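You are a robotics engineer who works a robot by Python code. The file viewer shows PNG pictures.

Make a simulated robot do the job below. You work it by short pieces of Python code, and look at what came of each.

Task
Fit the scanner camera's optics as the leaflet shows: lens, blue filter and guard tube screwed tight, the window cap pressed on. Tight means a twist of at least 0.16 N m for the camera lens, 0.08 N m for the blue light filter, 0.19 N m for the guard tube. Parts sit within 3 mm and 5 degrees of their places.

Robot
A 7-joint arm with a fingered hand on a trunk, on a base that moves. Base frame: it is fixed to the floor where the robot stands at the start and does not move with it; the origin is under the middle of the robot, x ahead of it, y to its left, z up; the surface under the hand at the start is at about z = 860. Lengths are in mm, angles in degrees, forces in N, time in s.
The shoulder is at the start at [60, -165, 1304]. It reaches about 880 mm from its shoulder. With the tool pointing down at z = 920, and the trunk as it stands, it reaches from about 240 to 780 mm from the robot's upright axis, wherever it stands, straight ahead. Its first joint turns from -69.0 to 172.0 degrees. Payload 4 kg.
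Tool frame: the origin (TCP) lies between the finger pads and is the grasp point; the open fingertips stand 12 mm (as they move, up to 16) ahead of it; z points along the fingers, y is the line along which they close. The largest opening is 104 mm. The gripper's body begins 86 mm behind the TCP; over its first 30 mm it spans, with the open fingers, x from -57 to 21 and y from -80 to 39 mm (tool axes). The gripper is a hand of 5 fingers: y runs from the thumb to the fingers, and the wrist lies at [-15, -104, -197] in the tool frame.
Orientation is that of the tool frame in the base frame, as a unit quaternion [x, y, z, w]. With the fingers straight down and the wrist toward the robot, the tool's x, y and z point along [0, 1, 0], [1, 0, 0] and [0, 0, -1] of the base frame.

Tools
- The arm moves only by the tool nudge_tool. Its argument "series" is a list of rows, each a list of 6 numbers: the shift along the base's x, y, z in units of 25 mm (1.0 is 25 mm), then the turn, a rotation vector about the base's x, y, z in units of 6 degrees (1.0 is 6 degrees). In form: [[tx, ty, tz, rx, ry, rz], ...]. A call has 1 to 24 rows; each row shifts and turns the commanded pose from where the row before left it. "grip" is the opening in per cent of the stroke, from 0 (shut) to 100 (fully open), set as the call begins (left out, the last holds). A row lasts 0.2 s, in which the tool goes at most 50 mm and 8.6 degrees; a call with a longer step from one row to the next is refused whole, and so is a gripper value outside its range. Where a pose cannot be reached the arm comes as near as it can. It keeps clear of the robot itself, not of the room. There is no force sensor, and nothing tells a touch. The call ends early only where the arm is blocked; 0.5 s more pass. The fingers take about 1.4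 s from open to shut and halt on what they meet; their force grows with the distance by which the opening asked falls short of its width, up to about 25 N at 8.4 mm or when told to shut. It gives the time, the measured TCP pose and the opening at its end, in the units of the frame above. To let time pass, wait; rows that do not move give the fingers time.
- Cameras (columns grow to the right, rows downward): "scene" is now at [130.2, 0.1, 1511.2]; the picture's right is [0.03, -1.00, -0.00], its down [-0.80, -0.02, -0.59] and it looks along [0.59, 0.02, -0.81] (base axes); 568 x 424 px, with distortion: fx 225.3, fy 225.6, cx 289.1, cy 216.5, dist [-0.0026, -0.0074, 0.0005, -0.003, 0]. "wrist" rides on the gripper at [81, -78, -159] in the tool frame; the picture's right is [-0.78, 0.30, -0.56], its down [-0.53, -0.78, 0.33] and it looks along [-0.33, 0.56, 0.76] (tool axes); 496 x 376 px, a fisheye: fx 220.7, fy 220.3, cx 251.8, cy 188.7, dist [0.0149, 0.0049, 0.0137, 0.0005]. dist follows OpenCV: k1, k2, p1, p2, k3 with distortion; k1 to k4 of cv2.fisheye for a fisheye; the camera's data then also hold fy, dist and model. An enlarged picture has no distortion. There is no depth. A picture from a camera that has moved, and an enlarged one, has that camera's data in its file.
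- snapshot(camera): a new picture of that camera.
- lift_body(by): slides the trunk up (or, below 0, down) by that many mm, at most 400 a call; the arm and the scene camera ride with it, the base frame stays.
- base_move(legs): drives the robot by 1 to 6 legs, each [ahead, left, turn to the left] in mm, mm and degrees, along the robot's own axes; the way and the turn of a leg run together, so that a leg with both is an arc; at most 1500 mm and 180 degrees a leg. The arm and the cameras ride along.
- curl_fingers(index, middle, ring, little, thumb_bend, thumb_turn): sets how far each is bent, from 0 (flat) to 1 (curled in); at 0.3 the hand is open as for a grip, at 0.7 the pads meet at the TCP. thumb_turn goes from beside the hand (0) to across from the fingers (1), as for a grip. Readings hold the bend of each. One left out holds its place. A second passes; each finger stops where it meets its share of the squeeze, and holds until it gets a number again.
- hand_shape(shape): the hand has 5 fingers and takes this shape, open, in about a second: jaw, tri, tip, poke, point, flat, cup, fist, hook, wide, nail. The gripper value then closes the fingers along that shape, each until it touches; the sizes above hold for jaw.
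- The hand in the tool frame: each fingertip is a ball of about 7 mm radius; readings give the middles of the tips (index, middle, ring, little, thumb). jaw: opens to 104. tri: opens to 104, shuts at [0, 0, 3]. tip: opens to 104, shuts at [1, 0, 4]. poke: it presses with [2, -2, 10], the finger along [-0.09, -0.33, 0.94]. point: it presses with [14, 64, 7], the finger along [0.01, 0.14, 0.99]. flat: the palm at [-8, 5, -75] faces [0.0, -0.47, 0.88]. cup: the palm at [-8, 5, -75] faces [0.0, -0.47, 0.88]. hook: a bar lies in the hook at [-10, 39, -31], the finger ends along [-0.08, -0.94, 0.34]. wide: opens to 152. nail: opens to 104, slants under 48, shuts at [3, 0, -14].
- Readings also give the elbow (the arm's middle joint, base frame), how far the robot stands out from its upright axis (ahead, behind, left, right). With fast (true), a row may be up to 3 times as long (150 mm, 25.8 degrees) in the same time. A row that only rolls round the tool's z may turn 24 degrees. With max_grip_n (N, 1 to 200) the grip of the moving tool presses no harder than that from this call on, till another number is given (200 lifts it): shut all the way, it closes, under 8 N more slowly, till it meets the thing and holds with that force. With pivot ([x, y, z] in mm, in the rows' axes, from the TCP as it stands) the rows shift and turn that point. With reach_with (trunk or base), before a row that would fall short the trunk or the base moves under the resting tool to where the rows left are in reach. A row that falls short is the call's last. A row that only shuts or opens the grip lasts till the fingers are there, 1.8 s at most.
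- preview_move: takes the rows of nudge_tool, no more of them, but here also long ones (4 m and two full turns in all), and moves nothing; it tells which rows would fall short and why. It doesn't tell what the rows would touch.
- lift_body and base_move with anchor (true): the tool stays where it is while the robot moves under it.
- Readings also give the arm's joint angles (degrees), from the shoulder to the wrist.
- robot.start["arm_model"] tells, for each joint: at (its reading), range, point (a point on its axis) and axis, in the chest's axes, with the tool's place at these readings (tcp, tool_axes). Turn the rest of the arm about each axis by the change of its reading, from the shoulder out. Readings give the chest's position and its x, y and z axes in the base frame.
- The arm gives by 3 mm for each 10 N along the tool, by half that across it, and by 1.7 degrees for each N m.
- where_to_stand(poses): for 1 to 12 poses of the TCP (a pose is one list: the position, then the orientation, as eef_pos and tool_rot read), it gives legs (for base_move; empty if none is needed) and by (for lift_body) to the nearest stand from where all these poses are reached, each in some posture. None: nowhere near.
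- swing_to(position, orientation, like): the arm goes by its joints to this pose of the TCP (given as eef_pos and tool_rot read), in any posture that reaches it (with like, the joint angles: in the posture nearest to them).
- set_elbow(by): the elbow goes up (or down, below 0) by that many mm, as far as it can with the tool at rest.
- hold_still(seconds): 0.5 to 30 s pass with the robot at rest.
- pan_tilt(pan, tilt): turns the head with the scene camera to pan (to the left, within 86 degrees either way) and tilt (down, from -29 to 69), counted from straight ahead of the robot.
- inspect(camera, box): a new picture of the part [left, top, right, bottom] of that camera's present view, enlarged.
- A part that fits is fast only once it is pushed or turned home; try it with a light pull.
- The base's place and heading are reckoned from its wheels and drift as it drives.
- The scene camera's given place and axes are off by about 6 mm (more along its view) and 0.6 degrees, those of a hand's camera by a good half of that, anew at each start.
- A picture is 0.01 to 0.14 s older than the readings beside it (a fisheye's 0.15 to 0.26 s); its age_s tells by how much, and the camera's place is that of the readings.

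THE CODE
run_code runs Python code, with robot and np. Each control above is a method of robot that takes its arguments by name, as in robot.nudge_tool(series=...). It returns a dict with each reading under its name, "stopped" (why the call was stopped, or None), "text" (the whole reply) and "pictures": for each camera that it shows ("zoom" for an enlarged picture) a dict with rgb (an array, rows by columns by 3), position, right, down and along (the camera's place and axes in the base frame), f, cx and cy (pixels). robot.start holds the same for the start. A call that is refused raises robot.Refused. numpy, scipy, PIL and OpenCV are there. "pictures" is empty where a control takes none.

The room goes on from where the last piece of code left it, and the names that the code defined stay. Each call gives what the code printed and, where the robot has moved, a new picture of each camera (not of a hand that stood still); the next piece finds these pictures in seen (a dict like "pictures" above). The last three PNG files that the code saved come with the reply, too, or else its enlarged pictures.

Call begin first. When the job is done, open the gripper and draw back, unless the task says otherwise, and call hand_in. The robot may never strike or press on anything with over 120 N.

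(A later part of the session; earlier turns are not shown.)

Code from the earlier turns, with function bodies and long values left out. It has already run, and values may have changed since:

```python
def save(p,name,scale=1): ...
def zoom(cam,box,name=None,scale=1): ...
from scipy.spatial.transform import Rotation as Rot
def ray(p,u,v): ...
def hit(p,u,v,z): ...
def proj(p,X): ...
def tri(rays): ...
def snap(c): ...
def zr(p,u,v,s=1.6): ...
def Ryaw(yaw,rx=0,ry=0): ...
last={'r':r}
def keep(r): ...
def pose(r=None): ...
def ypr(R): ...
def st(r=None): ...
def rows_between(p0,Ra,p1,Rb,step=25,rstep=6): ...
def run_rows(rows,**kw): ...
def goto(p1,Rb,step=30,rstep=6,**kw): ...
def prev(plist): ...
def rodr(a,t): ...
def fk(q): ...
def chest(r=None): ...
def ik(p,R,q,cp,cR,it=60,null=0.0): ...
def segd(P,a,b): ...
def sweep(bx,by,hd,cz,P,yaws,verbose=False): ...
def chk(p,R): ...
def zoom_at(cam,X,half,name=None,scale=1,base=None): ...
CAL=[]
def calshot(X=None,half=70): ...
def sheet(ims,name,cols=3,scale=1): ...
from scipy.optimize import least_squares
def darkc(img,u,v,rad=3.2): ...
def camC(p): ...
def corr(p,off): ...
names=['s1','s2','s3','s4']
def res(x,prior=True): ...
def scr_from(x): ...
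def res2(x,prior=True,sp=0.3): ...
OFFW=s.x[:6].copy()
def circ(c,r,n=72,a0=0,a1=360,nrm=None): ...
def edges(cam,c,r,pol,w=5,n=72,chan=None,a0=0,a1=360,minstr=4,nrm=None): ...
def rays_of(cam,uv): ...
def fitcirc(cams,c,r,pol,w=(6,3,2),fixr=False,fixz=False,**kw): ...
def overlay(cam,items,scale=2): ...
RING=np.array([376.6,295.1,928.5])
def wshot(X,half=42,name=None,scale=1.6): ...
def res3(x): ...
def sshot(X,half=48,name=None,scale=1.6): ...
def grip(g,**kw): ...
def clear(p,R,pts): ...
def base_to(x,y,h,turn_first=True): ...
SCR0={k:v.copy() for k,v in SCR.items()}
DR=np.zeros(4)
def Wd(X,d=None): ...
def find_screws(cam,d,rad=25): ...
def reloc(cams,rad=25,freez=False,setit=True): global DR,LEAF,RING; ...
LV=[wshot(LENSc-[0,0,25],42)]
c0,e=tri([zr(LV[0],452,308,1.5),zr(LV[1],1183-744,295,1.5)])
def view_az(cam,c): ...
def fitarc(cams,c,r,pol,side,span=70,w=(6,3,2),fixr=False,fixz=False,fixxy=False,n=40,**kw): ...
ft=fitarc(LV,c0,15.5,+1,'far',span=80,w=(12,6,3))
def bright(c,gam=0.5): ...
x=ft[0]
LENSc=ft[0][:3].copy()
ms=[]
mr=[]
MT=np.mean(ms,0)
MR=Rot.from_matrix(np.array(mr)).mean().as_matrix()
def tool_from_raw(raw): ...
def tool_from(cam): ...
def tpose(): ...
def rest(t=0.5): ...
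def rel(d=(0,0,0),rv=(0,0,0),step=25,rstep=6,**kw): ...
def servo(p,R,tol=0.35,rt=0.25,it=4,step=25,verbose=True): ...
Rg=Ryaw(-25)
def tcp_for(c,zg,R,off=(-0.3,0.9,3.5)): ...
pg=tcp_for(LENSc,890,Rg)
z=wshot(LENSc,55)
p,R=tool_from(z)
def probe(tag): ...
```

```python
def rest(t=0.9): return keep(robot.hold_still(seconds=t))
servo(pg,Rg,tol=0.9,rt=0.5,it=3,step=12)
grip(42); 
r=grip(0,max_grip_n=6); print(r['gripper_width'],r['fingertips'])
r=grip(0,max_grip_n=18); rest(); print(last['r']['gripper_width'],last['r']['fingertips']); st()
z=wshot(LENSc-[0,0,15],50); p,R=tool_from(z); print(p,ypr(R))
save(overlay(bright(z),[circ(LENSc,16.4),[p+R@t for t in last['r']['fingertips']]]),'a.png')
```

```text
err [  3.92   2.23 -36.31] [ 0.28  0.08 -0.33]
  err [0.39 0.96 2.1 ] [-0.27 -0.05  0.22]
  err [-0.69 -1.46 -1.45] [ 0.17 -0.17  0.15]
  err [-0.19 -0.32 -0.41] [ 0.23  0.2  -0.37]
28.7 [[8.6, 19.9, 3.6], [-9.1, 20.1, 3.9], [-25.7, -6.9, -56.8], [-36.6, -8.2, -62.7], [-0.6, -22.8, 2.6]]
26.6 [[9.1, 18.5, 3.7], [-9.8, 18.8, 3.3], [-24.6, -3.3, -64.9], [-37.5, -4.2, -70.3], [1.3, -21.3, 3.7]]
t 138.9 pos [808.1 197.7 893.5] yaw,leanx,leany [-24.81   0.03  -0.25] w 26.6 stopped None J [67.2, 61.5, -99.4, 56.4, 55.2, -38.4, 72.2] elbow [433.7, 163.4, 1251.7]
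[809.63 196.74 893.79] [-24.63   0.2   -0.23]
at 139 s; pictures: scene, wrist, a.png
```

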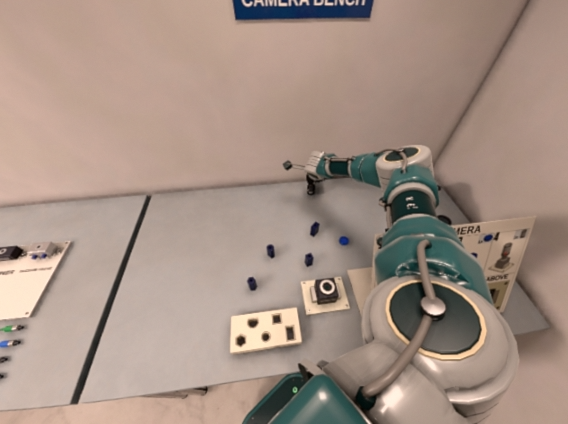

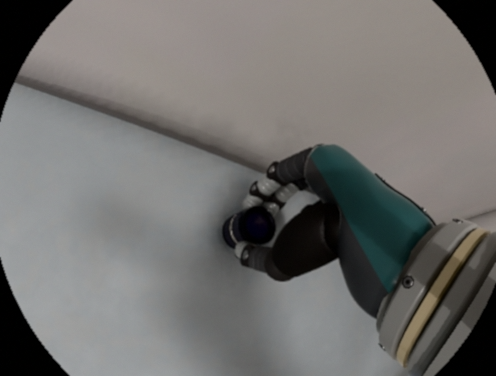

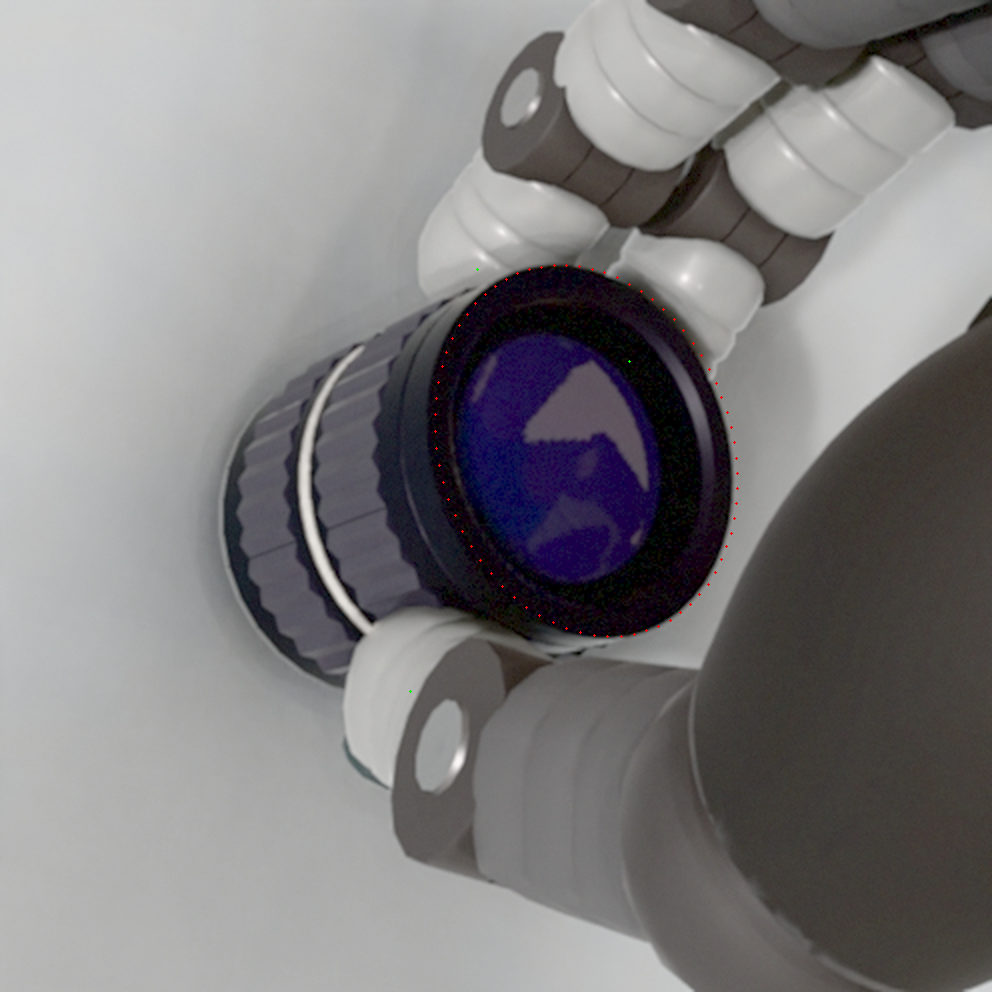

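```python
Zg=z; pG,RG=tool_from(Zg)
f=fitarc([Zg],LENSc,16.37,+1,'far',span=85,w=(8,4,3),fixz=True,fixr=True); print(f)
Ltop_t=RG.T@(f[0][:3]-pG); Lax_t=RG.T@[0,0,1.]; print(Ltop_t,Lax_t)
def hshot(Xt,half=50,name=None,scale=1.6):
    """picture with camera data in the TOOL frame"""
    base=dict(snap('wrist')); base['position']=MT; base['right'],base['down'],base['along']=MR.T; base=corr(base,OFFW)
    z=zoom_at('wrist',Xt,half,base=base); w=corr(z,OFFW); w['r']=last['r']
    if name: save(w,name,scale)
    return w
H0=hshot([0,0,5])
rel([0,0,16],step=8); rel([-20,0,90],step=20); rest(); st(); print(last['r']['fingertips'])
H1=hshot([0,0,5]); 
p,R=tool_from(H1)
sheet([overlay(bright(h),[circ(tool_from(h)[0]+tool_from(h)[1]@Ltop_t,16.4,nrm=tool_from(h)[1]@Lax_t)]) for h in (H0,H1)],'a.png',2,0.8)
```

```text
(array([810.14, 196.28, 904.45,  16.37]), 0.06, 39)
[ -0.23   0.71 -10.65] [-0.  0. -1.]
t 142.3 pos [787.7 198.1 998.1] yaw,leanx,leany [-24.75   0.19  -0.29] w 24.2 stopped None J [76.0, 73.3, -94.2, 75.2, 53.7, -52.8, 69.3] elbow [400.5, 114.7, 1296.7]
[[7.3, 18.4, 3.9], [-10.3, 18.4, 3.4], [-24.6, -3.3, -64.9], [-37.5, -4.2, -70.3], [1.3, -21.3, 3.7]]
at 142 s; pictures: scene, wrist, a.png
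```

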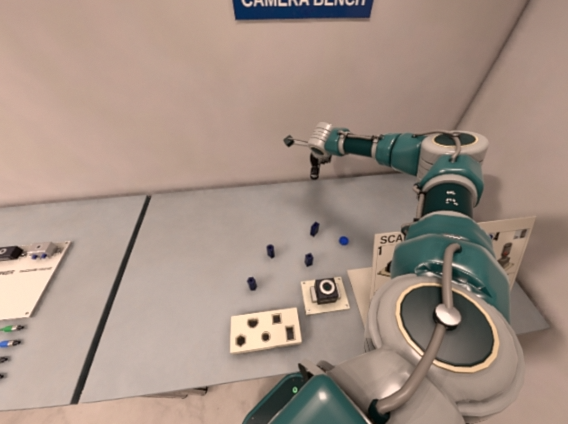

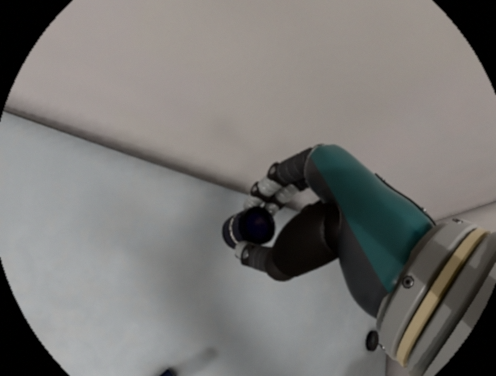

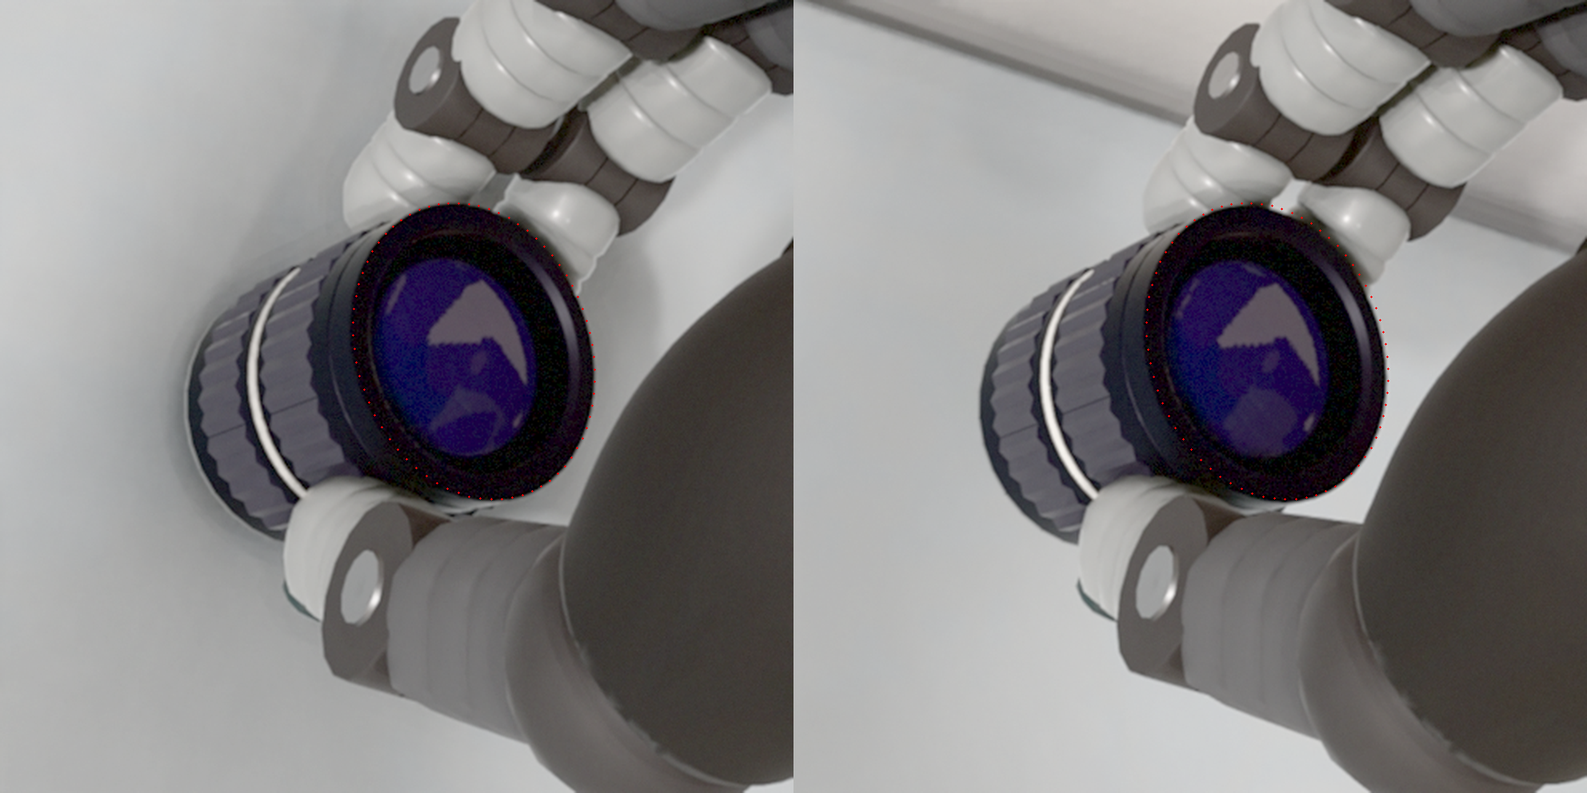

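```python
p,R=[730,260,1100],Ryaw(-20); print(chk(p,R)); goto(p,R)
p,R=[650,560,1120],Ryaw(-10); print(chk(p,R)); goto(p,R); st()
base_to(-65,640,-8,turn_first=False); keep(robot.pan_tilt(pan=-32,tilt=55)); rest(); st()
z=sshot([376,295,890],name='b.png'); reloc([z],rad=45); print(RING)
```

```text
(np.float64(95.59536617947276), np.float64(0.0003307733055544806), array([ 85.,  80., -89.,  97.,  54., -70.,  69.]))
(np.float64(114.46684570041279), np.float64(0.003306357504861232), array([ 86.,  46., -87., 105.,  51., -93.,  92.]))
t 147.2 pos [ 650.1  559.9 1121.7] yaw,leanx,leany [-10.39  -0.31   0.19] w 23.9 stopped None J [89.4, 46.6, -90.5, 105.6, 52.5, -91.8, 93.8] elbow [487.8, 247.7, 1325.1]
[-66.9, 647.0, -7.9] None
t 152.4 pos [ 485.5  377.1 1120. ] yaw,leanx,leany [-43.12  -0.14   0.32] w 23.9 stopped None J [89.4, 46.7, -90.5, 105.6, 52.5, -91.7, 93.7] elbow [180.3, 205.4, 1324.4]
reloc [-1.01 -1.27 -0.39  0.  ] [('s1', [-0.1, 0.1]), ('s2', [0.0, 0.2]), ('s3', [-0.0, -0.1]), ('s4', [0.1, -0.1])]
[375.59 293.83 928.5 ]
at 152 s; pictures: scene, wrist, b.png
```

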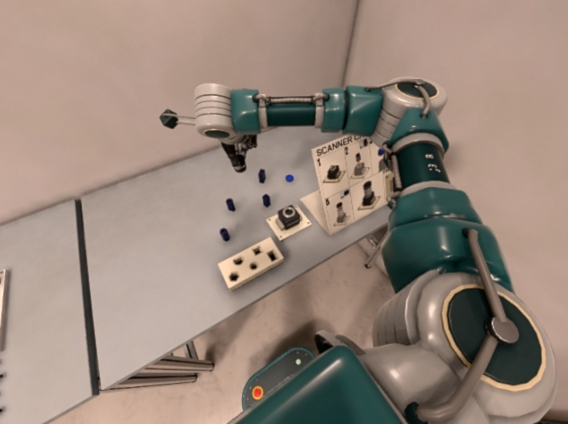

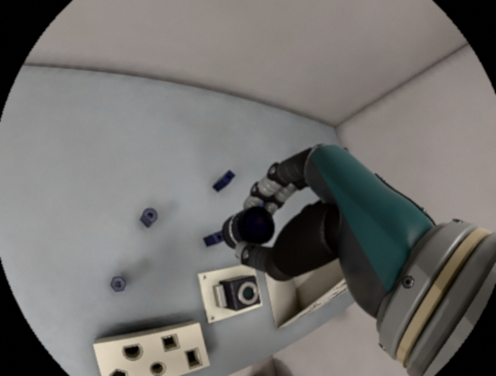

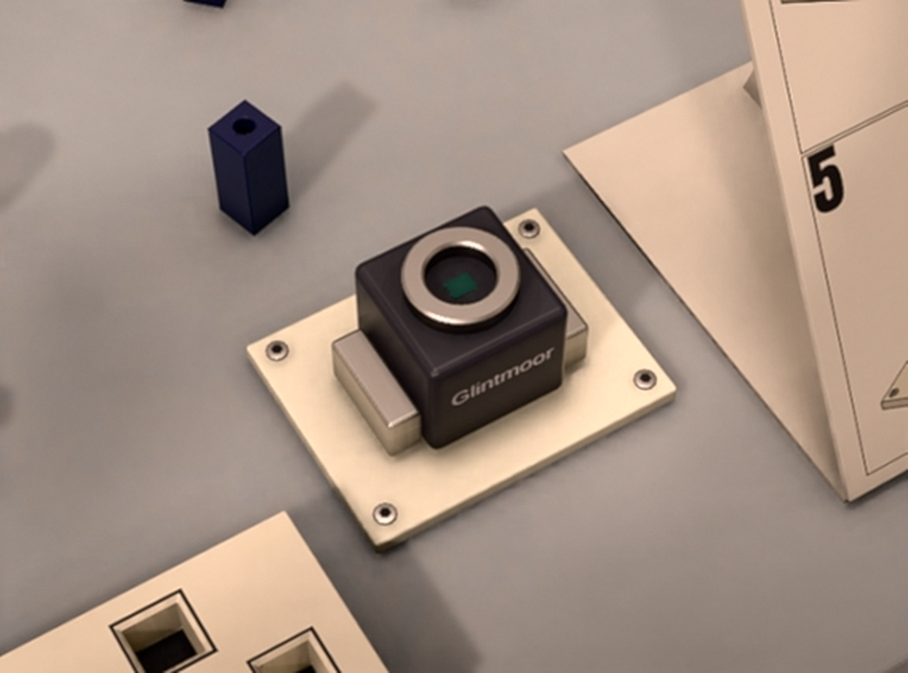

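```python
for p,R in [([500,450,1300],Ryaw(0)),([520,450,1330],Ryaw(10)),([480,450,1330],Ryaw(20)),([480,420,1300],Ryaw(20,15,0))]: print(chk(p,R))
p,R=[500,450,1330],Ryaw(15); goto(p,R); keep(robot.pan_tilt(pan=-12,tilt=25)); rest(); st()
p,R=tpose(); z=sshot(p+R@[0,0,10],48)
top=p+R@Ltop_t; ax=R@Lax_t
save(overlay(bright(z,0.6),[circ(top,16.4,nrm=ax),circ(top-43*ax,12.7,nrm=ax)]),'a.png')
```

```text
(np.float64(144.70817663328128), np.float64(0.0020885222437316228), array([104.,  44., -79.,  99.,  76., -83.,  47.]))
(np.float64(144.70817663328128), np.float64(0.006151091760984026), array([105.,  41., -77.,  90.,  82., -81.,  32.]))
(np.float64(144.70817663328128), np.float64(0.008804051783761696), array([105.,  47., -76.,  97.,  88., -80.,  24.]))
(np.float64(144.70817663328128), np.float64(0.021072957689951835), array([ 97.,  56., -74.,  97.,  98., -67.,  19.]))
t 157.3 pos [ 500.2  451.2 1329.5] yaw,leanx,leany [14.95 -0.02  0.16] w 23.2 stopped None J [104.9, 43.9, -75.7, 93.8, 85.0, -80.8, 28.7] elbow [180.2, 219.5, 1395.3]
at 157 s; pictures: scene, wrist, a.png
```

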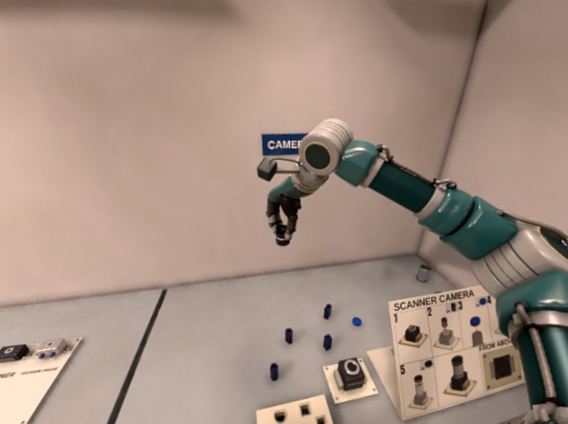

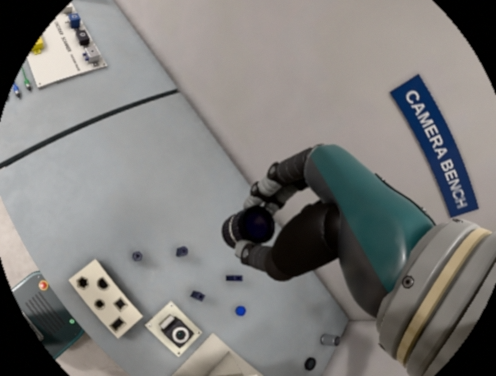

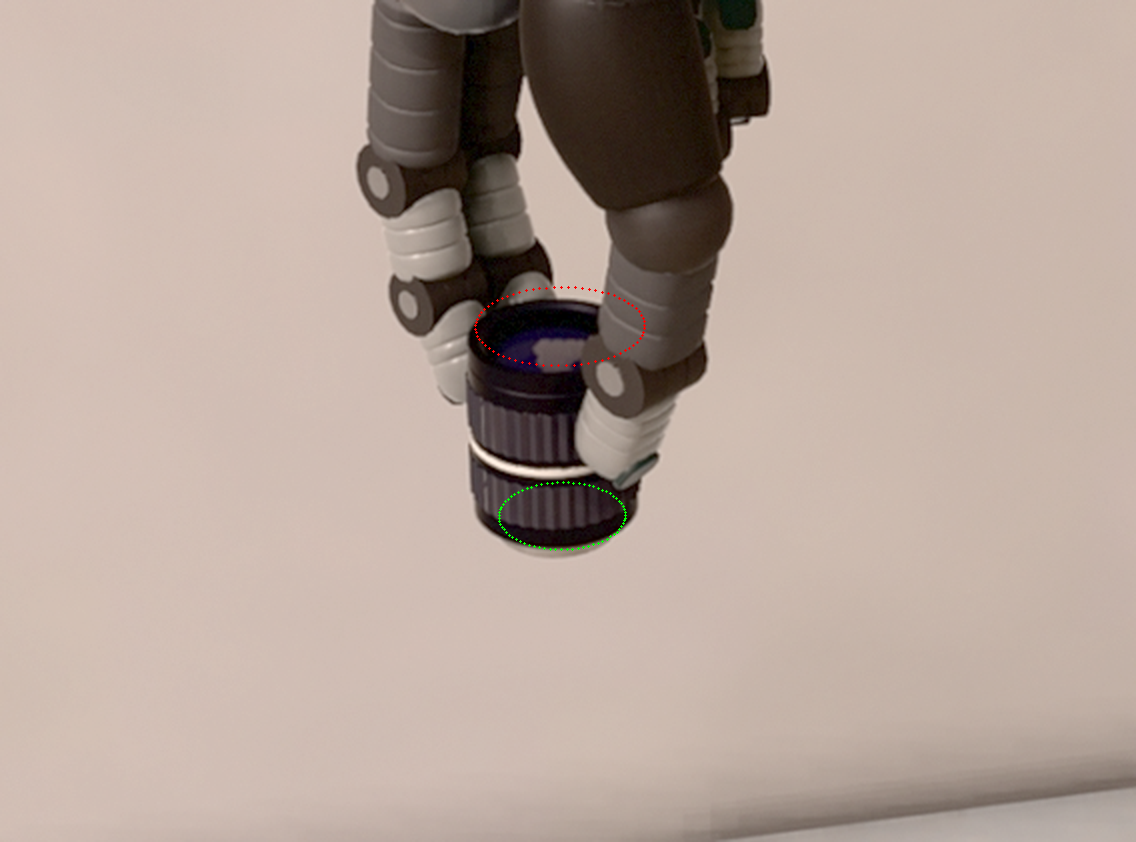

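```python
keep(robot.pan_tilt(pan=-32,tilt=55))
p,R=[420,380,1120],Ryaw(-20); print(chk(p,R)); goto(p,R); st()
p,R=[345,320,1030],Ryaw(-30); print(chk(p,R)); goto(p,R); rest(); st()
A=[wshot(RING-[0,0,25],70)]
p,R=[345,300,1020],Ryaw(-10); print(chk(p,R))
if chk(p,R)[0]>15:
    goto(p,R); rest(); st(); A.append(wshot(RING-[0,0,25],70))
reloc(A,rad=12,freez=True,setit=False)
sheet([overlay(a,[circ(RING,13),circ(RING,21)]) for a in A],'a.png',2,0.8)
cp,cR=chest(); q=np.array(last['r']['joint angles'])
for y in range(10,-111,-15):
    P=RING+[0,0,30]; q,e,pts=ik(P,Ryaw(y),q,cp,cR); print(y,round(e,1),q.round(0),{k:round(v) for k,v in clear(P,Ryaw(y),pts).items()})
```

```text
(np.float64(128.4524805053193), np.float64(0.002590594992228872), array([ 88.,  61., -89., 122.,  53., -80.,  76.]))
t 160.7 pos [ 420.2  378.5 1116.9] yaw,leanx,leany [-19.79   0.03   0.16] w 23.2 stopped None J [86.1, 61.0, -88.0, 122.4, 51.6, -79.7, 76.4] elbow [107.0, 158.9, 1319.3]
(np.float64(48.39668402371699), np.float64(0.00019730827469250734), array([ 75.,  74., -95., 129.,  36., -74.,  89.]))
t 163.1 pos [ 345.7  319.1 1035.1] yaw,leanx,leany [-30.16  -0.13  -0.47] w 23.2 stopped None J [74.1, 74.0, -92.9, 130.3, 36.5, -75.7, 88.4] elbow [30.0, 138.6, 1299.6]
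(np.float64(39.33723082845702), np.float64(0.0005015937662523892), array([ 74.,  81., -95., 125.,  41., -53.,  64.]))
t 165.2 pos [ 345.1  301.8 1019.2] yaw,leanx,leany [-10.14   0.12   0.4 ] w 23.2 stopped None J [72.4, 81.5, -94.0, 126.0, 40.5, -53.2, 64.7] elbow [-16.6, 130.2, 1307.8]
reloc [-0.78 -2.42 -0.23  0.49] [('s1', [-0.4, -0.6]), ('s2', [1.0, -1.0]), ('s3', [-0.7, -1.1]), ('s4', [-0.9, -0.3]), ('s1', [0.1, 0.9]), ('s3', [-0.2, 1.8]), ('s4', [0.6, 1.8])]
10 0.0 [ 71.  76. -99. 110.  52. -32.  35.] {'upper': 320, 'fore': 73, 'wrist': 14, 'cam': 88, 'fing': 65, 'thumb': 58}
-5 0.0 [ 67.  75. -96. 114.  37. -43.  61.] {'upper': 313, 'fore': 91, 'wrist': 22, 'cam': 104, 'fing': 55, 'thumb': 70}
-20 0.0 [ 65.  72. -94. 116.  31. -56.  79.] {'upper': 297, 'fore': 107, 'wrist': 30, 'cam': 119, 'fing': 45, 'thumb': 82}
-35 0.0 [ 64.  68. -92. 116.  29. -69.  93.] {'upper': 276, 'fore': 121, 'wrist': 39, 'cam': 132, 'fing': 37, 'thumb': 94}
-50 0.0 [ 63.  63. -91. 115.  31. -81. 105.] {'upper': 253, 'fore': 130, 'wrist': 47, 'cam': 142, 'fing': 33, 'thumb': 105}
-65 0.0 [ 63.  59. -89. 112.  35. -91. 117.] {'upper': 230, 'fore': 130, 'wrist': 55, 'cam': 149, 'fing': 33, 'thumb': 113}
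-80 0.0 [  62.   54.  -86.  108.   39. -100.  128.] {'upper': 209, 'fore': 124, 'wrist': 62, 'cam': 151, 'fing': 34, 'thumb': 120}
-95 0.0 [  61.   51.  -83.  102.   45. -108.  138.] {'upper': 192, 'fore': 116, 'wrist': 67, 'cam': 146, 'fing': 37, 'thumb': 123}
-110 0.0 [  60.   47.  -79.   96.   50. -113.  148.] {'upper': 177, 'fore': 105, 'wrist': 70, 'cam': 135, 'fing': 43, 'thumb': 124}
at 165 s; pictures: scene, wrist, a.png
```

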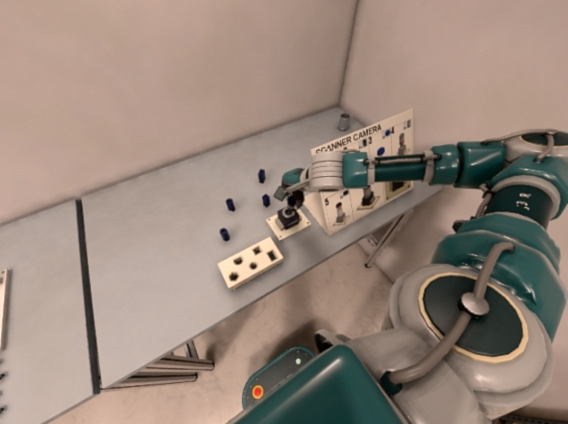

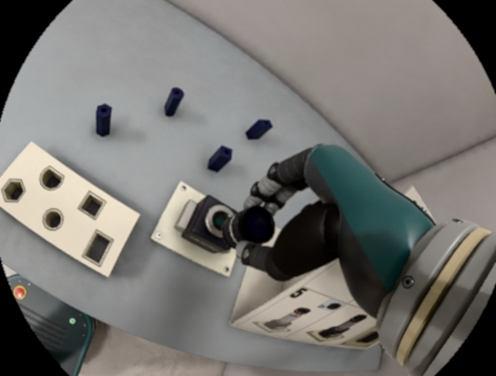

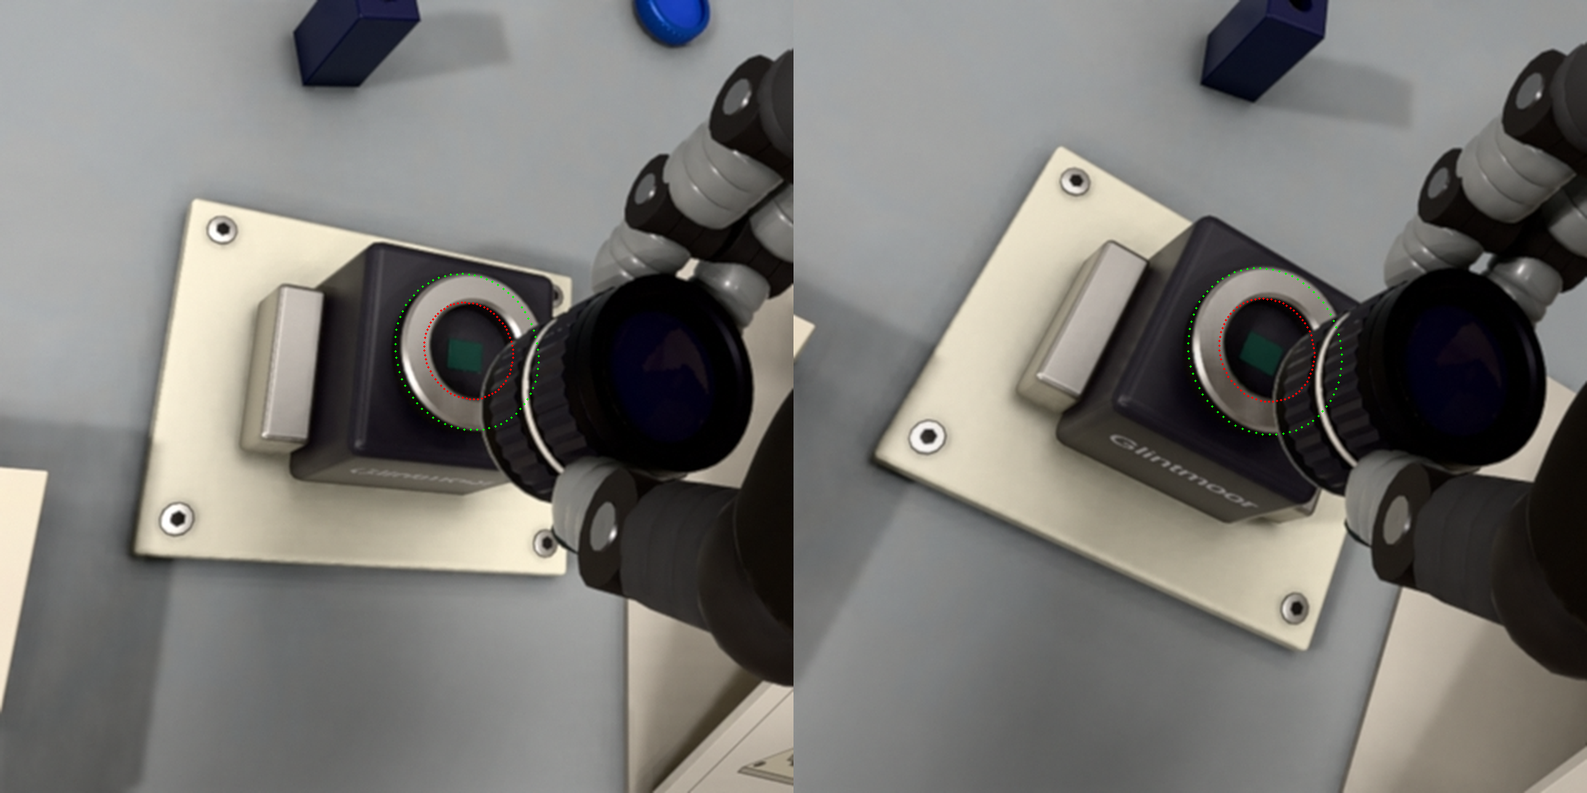

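```python
reloc(A,rad=12)
def vshot(half=72,X=None):
    return wshot(RING-[0,0,22] if X is None else X,half)
def vfix(cam,use=None,ring=True,span=55,verbose=False,rr=21.03,rz=0):
    """refine the camera's pose against the plate screws and the ring"""
    sc=find_screws(cam,DR,rad=10); sc={n:uv for n,uv in sc.items() if (use is None or n in use) and np.linalg.norm(proj(cam,Wd(SCR0[n]))[0]-uv)<7}
    def mk(x):
        q=dict(cam); q['position']=np.array(cam['position'])+x[:3]; C=Rot.from_rotvec(np.radians(x[3:])).as_matrix()@camC(cam); q['right'],q['down'],q['along']=C.T; return q
    x=np.zeros(6); E=np.zeros((0,2))
    for it in range(2):
        def f(x):
            c=mk(x); o=[(proj(c,Wd(SCR0[n]))[0]-uv)/0.3 for n,uv in sc.items()]+[x[:3]/0.8,x[3:]/0.08]
            if len(E):
                d=rays_of(c,E); P=c['position']+d*((RING[2]+rz-c['position'][2])/d[:,2])[:,None]; o.append((np.hypot(P[:,0]-RING[0],P[:,1]-RING[1])-rr)/0.6)
            return np.concatenate(o)
        s=least_squares(f,x,loss='soft_l1',f_scale=1.5); x=s.x
        if ring and it==0:
            a=view_az(cam,RING); E=edges(mk(x),RING+[0,0,rz],rr,-1,4,n=16,a0=a-span,a1=a+span)
    if verbose: print('   vfix',list(sc),len(E),x,np.abs(s.fun).max().round(1))
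    return mk(x)
def held(cam,Xt):
    p,R=tool_from(cam); return p+R@np.array(Xt)
Lbot_t=Ltop_t-42.2*Lax_t
Rp=Ryaw(-10)
tgt=RING+[0,0,8]-Rp@Lbot_t; print(tgt,chk(tgt,Rp))
goto(tgt+[0,0,15],Rp); rest(); servo(tgt,Rp,tol=0.8,rt=0.5,it=2,step=10)
z=vfix(vshot(),verbose=True); print('lens bottom rel ring',held(z,Lbot_t)-RING,ypr(tool_from(z)[1]))
save(overlay(bright(z,.7),[circ(RING,13),circ(RING,21),circ(held(z,Ltop_t),16.4),circ(held(z,Lbot_t),12.7)]),'a.png')
sshot(RING+[0,0,10],name='b.png');
```

```text
reloc [-0.7  -2.55 -0.24  0.  ] [('s1', [-0.4, -0.5]), ('s2', [0.7, -0.9]), ('s3', [-0.7, -1.2]), ('s4', [-1.2, -0.4]), ('s1', [0.1, 1.2]), ('s3', [-0.0, 1.8]), ('s4', [0.4, 1.7])]
[375.42 292.77 968.05] (np.float64(25.88827059982222), np.float64(2.3142131689981144e-05), array([ 68.,  75., -96., 115.,  36., -47.,  67.]))
  err [  0.11  -0.82 -14.87] [ 0.28  0.01 -0.03]
  err [-0.26  0.92  0.26] [ 0.18 -0.14 -0.02]
  err [-0.01  0.3  -1.4 ] [-0.19  0.19 -0.11]
   vfix ['s1', 's3', 's4'] 16 [ 0.6  -0.51 -0.19 -0.01  0.   -0.02] 0.8
lens bottom rel ring [ 0.67 -0.77  9.23] [-9.92  0.19  0.18]
at 171 s; pictures: scene, wrist, a.png, b.png
```

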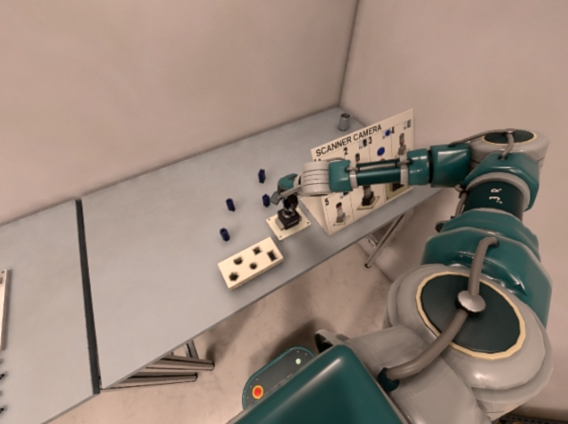

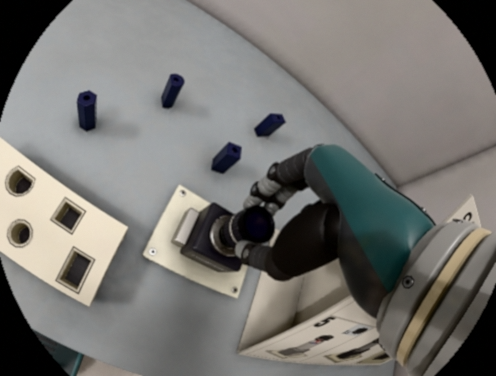

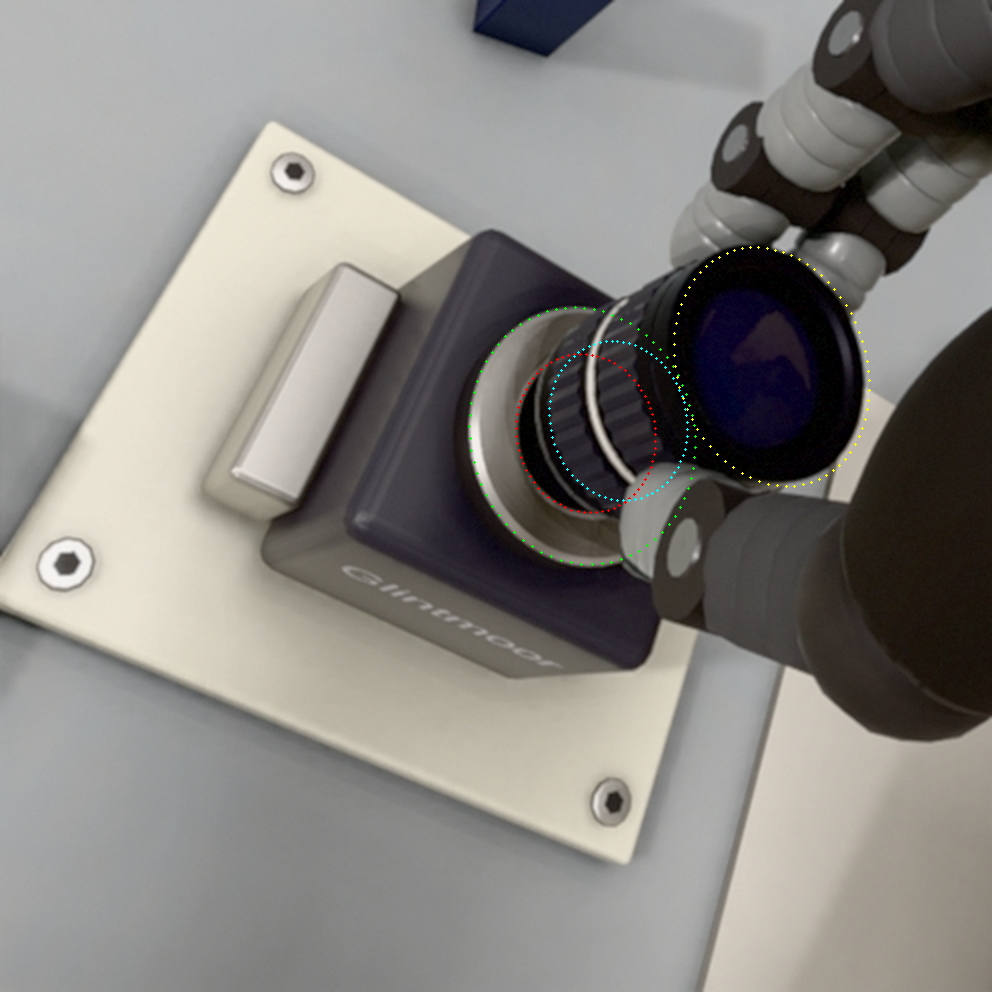

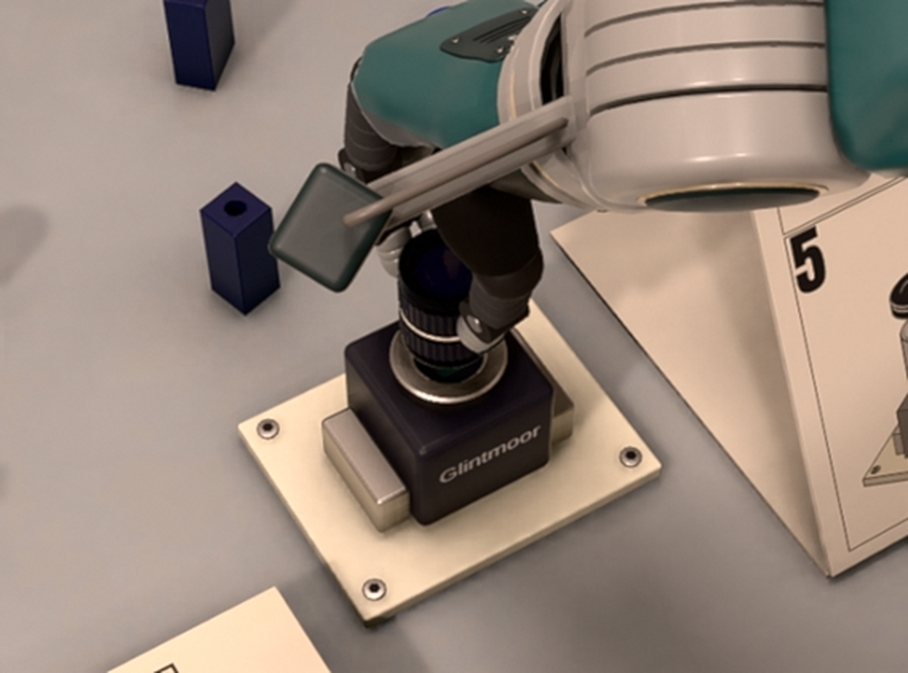

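```python
CUM=np.zeros(3)
def step(d,tag='',Xt=None,rv=(0,0,0),**kw):
    global CUM
    r=rel(d,rv,step=4,**kw); CUM=CUM+np.array(d,float); rest()
    z=vfix(vshot()); e=held(z,Lbot_t if Xt is None else Xt)-RING
    print(tag,'cum',CUM,'rel',e,'diff',e-CUM,'ypr',ypr(tool_from(z)[1]),'tips',np.array(last['r']['fingertips'])[[0,1,4]].tolist(),r['stopped'] or '')
    return z,e
z,e=step([-0.5,0.5,-4])
z,e=step([-e[0]*.6,-e[1]*.6,-2.5])
z,e=step([-e[0]*.6,-e[1]*.6,-2.5])
z,e=step([-e[0]*.5,-e[1]*.5,-2])
z,e=step([0,0,-1.5])
save(overlay(bright(z,.7),[circ(RING,21),circ(held(z,Ltop_t),16.4)]),'a.png')
sshot(RING+[0,0,10],name='b.png');
```

```text
cum [-0.5  0.5 -4. ] rel [-0.43 -0.62  4.1 ] diff [ 0.07 -1.12  8.1 ] ypr [-9.91  0.16  0.22] tips [[9.1, 18.8, 4.2], [-8.5, 18.6, 4.1], [1.4, -21.2, 2.6]] 
 cum [-0.24  0.87 -6.5 ] rel [ 0.49 -0.49  2.15] diff [ 0.73 -1.36  8.65] ypr [-9.93  0.1   0.2 ] tips [[9.1, 18.8, 4.2], [-8.5, 18.6, 4.1], [0.2, -21.1, 2.3]] 
 cum [-0.54  1.16 -9.  ] rel [ 0.12 -0.64  0.24] diff [ 0.65 -1.8   9.24] ypr [-9.89  0.24  0.32] tips [[9.1, 18.8, 4.2], [-8.5, 18.6, 4.1], [0.2, -21.1, 2.3]] 
 cum [ -0.6    1.48 -11.  ] rel [ 0.33 -0.69 -0.05] diff [ 0.92 -2.17 10.95] ypr [-9.87  0.27  0.34] tips [[9.1, 18.8, 4.2], [-9.0, 18.3, 3.5], [0.2, -21.1, 2.3]] 
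 cum [ -0.6    1.48 -12.5 ] rel [ 1.24  1.14 -0.5 ] diff [ 1.83 -0.35 12.  ] ypr [-9.79  0.39  0.3 ] tips [[8.1, 17.2, 4.0], [-9.0, 18.3, 3.5], [0.8, -22.2, 2.7]]
at 178 s; pictures: scene, wrist, a.png, b.png
```

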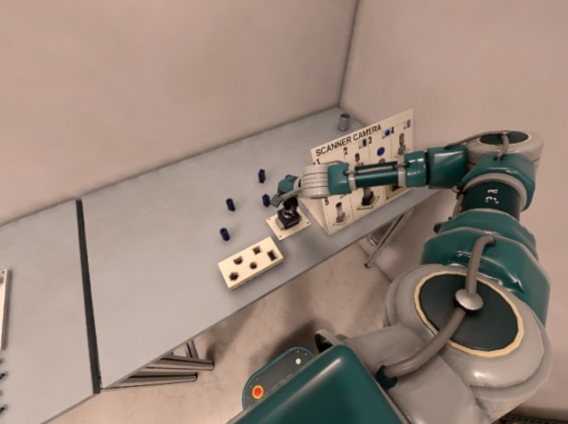

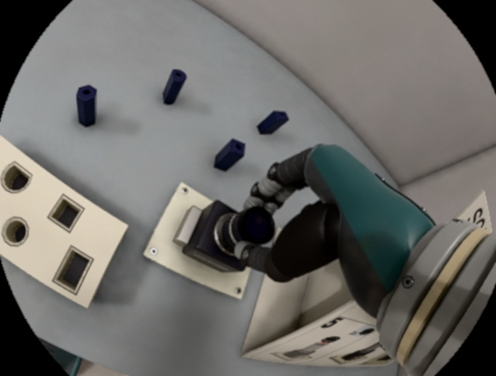

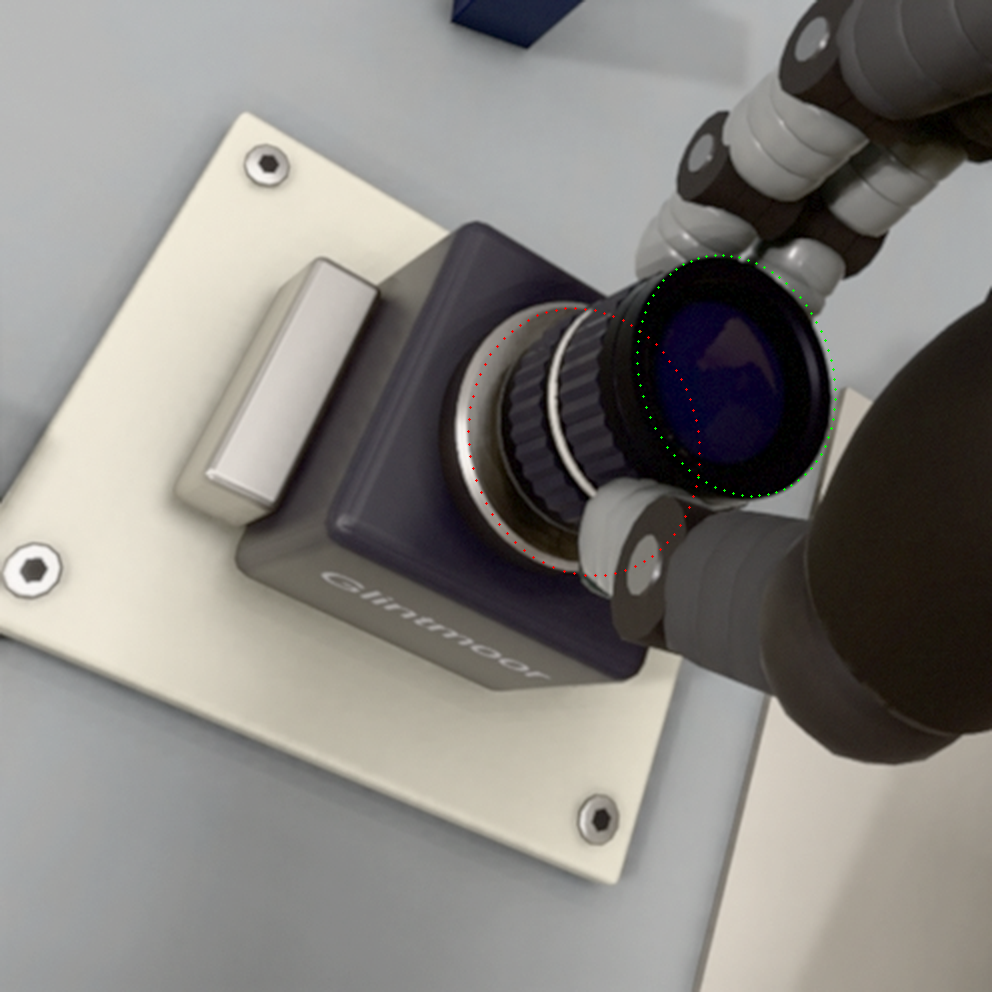

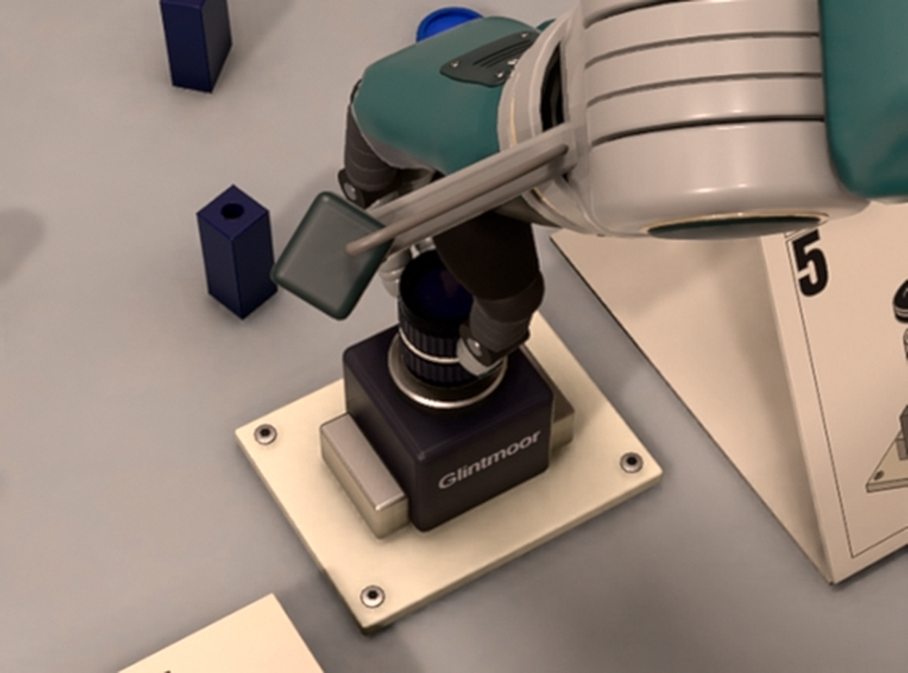

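```python
def vfix(cam,use=None,ring=True,span=55,verbose=False,rr=21.03,rz=0):
    sc=find_screws(cam,DR,rad=13); sc={n:uv for n,uv in sc.items() if (use is None or n in use)}
    def mk(x):
        q=dict(cam); q['position']=np.array(cam['position'])+x[:3]; C=Rot.from_rotvec(np.radians(x[3:])).as_matrix()@camC(cam); q['right'],q['down'],q['along']=C.T; return q
    # drop screws whose shift disagrees with the others
    sh={n:np.array(uv)-proj(cam,Wd(SCR0[n]))[0] for n,uv in sc.items()}
    if len(sh)>2:
        med=np.median(list(sh.values()),0); sc={n:uv for n,uv in sc.items() if np.linalg.norm(sh[n]-med)<3}
    x=np.zeros(6); E=np.zeros((0,2))
    for it in range(2):
        def f(x):
            c=mk(x); o=[(proj(c,Wd(SCR0[n]))[0]-uv)/0.3 for n,uv in sc.items()]+[x[:3]/1.2,x[3:]/0.12]
            if len(E):
                d=rays_of(c,E); P=c['position']+d*((RING[2]+rz-c['position'][2])/d[:,2])[:,None]; o.append((np.hypot(P[:,0]-RING[0],P[:,1]-RING[1])-rr)/0.6)
            return np.concatenate(o)
        s=least_squares(f,x,loss='soft_l1',f_scale=1.5); x=s.x
        if ring and it==0:
            a=view_az(cam,RING); E=edges(mk(x),RING+[0,0,rz],rr,-1,4,n=16,a0=a-span,a1=a+span)
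    if verbose or len(sc)<2 or np.abs(s.fun).max()>4: print('   vfix',list(sc),len(E),x,np.abs(s.fun).max().round(1))
    q=mk(x); q['nsc']=len(sc); return q
rest(); z0=vshot(80); z=vfix(z0,verbose=True); print(held(z,Lbot_t)-RING,ypr(tool_from(z)[1]),last['r']['eef_pos'],tool_from(z0)[0],tool_from(z)[0])
save(overlay(bright(z,.7),[circ(RING,21),circ(held(z,Ltop_t),16.4),[Wd(SCR0[n]) for n in names]]),'a.png')
```

```text
vfix ['s1', 's3', 's4'] 16 [ 0.53 -2.05  0.19 -0.07  0.03 -0.04] 1.7
[ 0.8  -0.87 -0.42] [-9.82  0.35  0.24] [375.6, 291.5, 959.9] [375.63 294.05 959.35] [376.03 291.76 959.62]
at 179 s; pictures: scene, wrist, a.png
```

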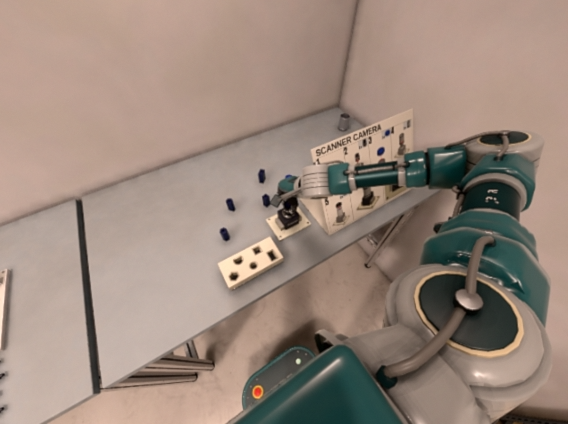

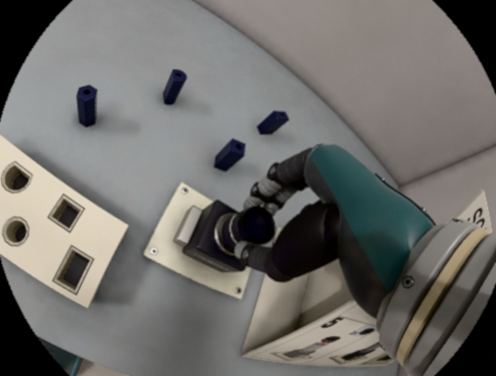

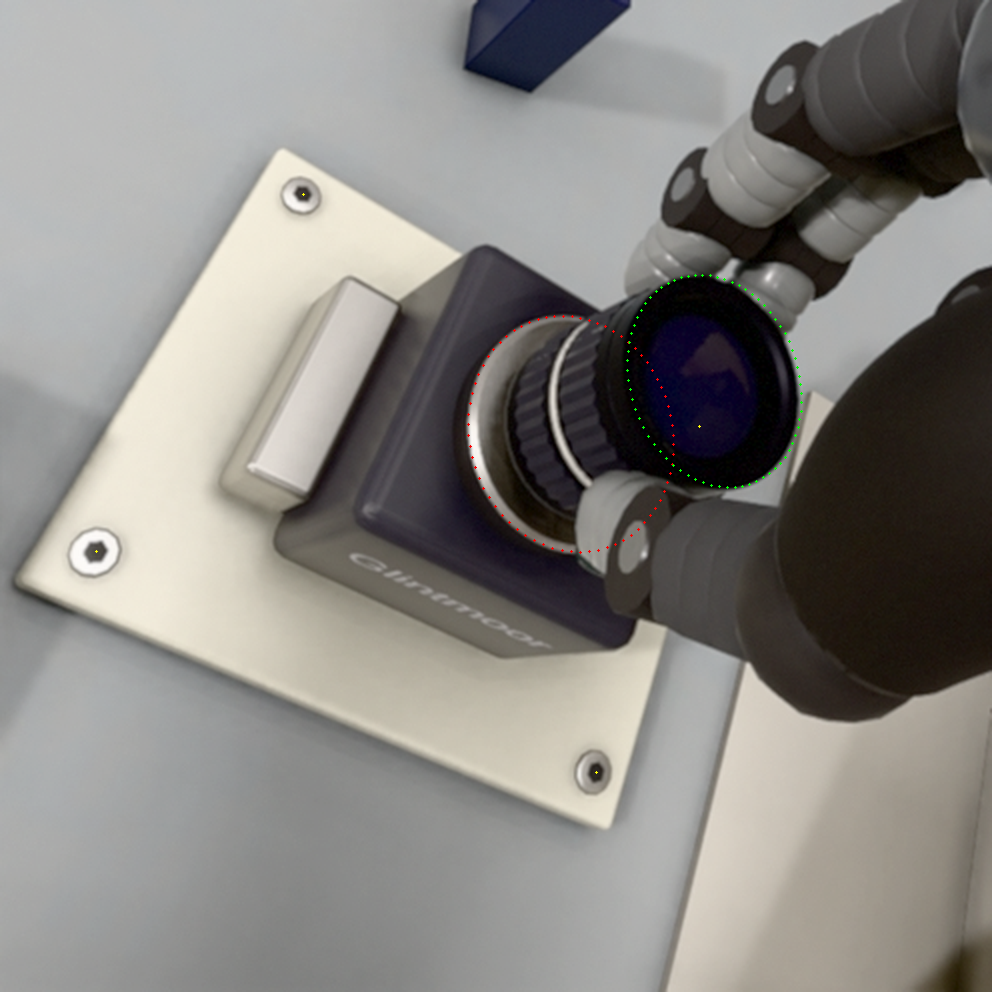

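```python
def step(d,tag='',Xt=None,rv=(0,0,0),**kw):
    global CUM
    r=rel(d,rv,step=4,**kw); CUM=CUM+np.array(d,float); rest()
    z=vfix(vshot(80)); e=held(z,Lbot_t if Xt is None else Xt)-RING
    print(tag,'cum',CUM,'rel',e,'diff',e-CUM,'ypr',ypr(tool_from(z)[1]),'tips',np.array(last['r']['fingertips'])[[0,1,4]].tolist(),r['stopped'] or '')
    return z,e
z,e=step([0,0,4.5])
z,e=step([-e[0],-e[1],0])
z,e=step([-e[0]*.6,-e[1]*.6,-2])
z,e=step([0,0,-1.5])
z,e=step([0,0,-1.5])
save(overlay(bright(z,.7),[circ(RING,21),circ(held(z,Ltop_t),16.4)]),'a.png')
```

```text
cum [-0.6   1.48 -8.  ] rel [ 0.53 -0.66 -0.03] diff [ 1.13 -2.14  7.97] ypr [-9.93  0.2   0.23] tips [[8.4, 19.2, 4.1], [-9.0, 18.3, 3.5], [1.3, -20.5, 2.7]] 
 cum [-1.13  2.14 -8.  ] rel [ 0.29 -0.41  0.09] diff [ 1.42 -2.55  8.09] ypr [-9.99  0.24  0.17] tips [[8.4, 19.2, 4.1], [-8.9, 17.9, 4.4], [-0.3, -21.4, 3.7]] 
 cum [ -1.3    2.39 -10.  ] rel [ 0.42 -0.32 -0.18] diff [ 1.72 -2.71  9.82] ypr [-9.98  0.32  0.29] tips [[8.4, 19.2, 4.1], [-8.9, 17.9, 4.4], [-0.3, -21.4, 3.7]] 
 cum [ -1.3    2.39 -11.5 ] rel [ 0.49 -0.17 -0.37] diff [ 1.79 -2.56 11.13] ypr [-10.05   0.36   0.21] tips [[8.4, 19.2, 4.1], [-8.9, 17.9, 4.4], [-0.3, -21.4, 3.7]] 
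 cum [ -1.3    2.39 -13.  ] rel [ 0.5  -0.18 -0.53] diff [ 1.8  -2.57 12.47] ypr [-10.02   0.45   0.23] tips [[8.4, 19.2, 4.1], [-8.9, 17.9, 4.4], [-0.3, -21.4, 3.7]]
at 186 s; pictures: scene, wrist, a.png
```

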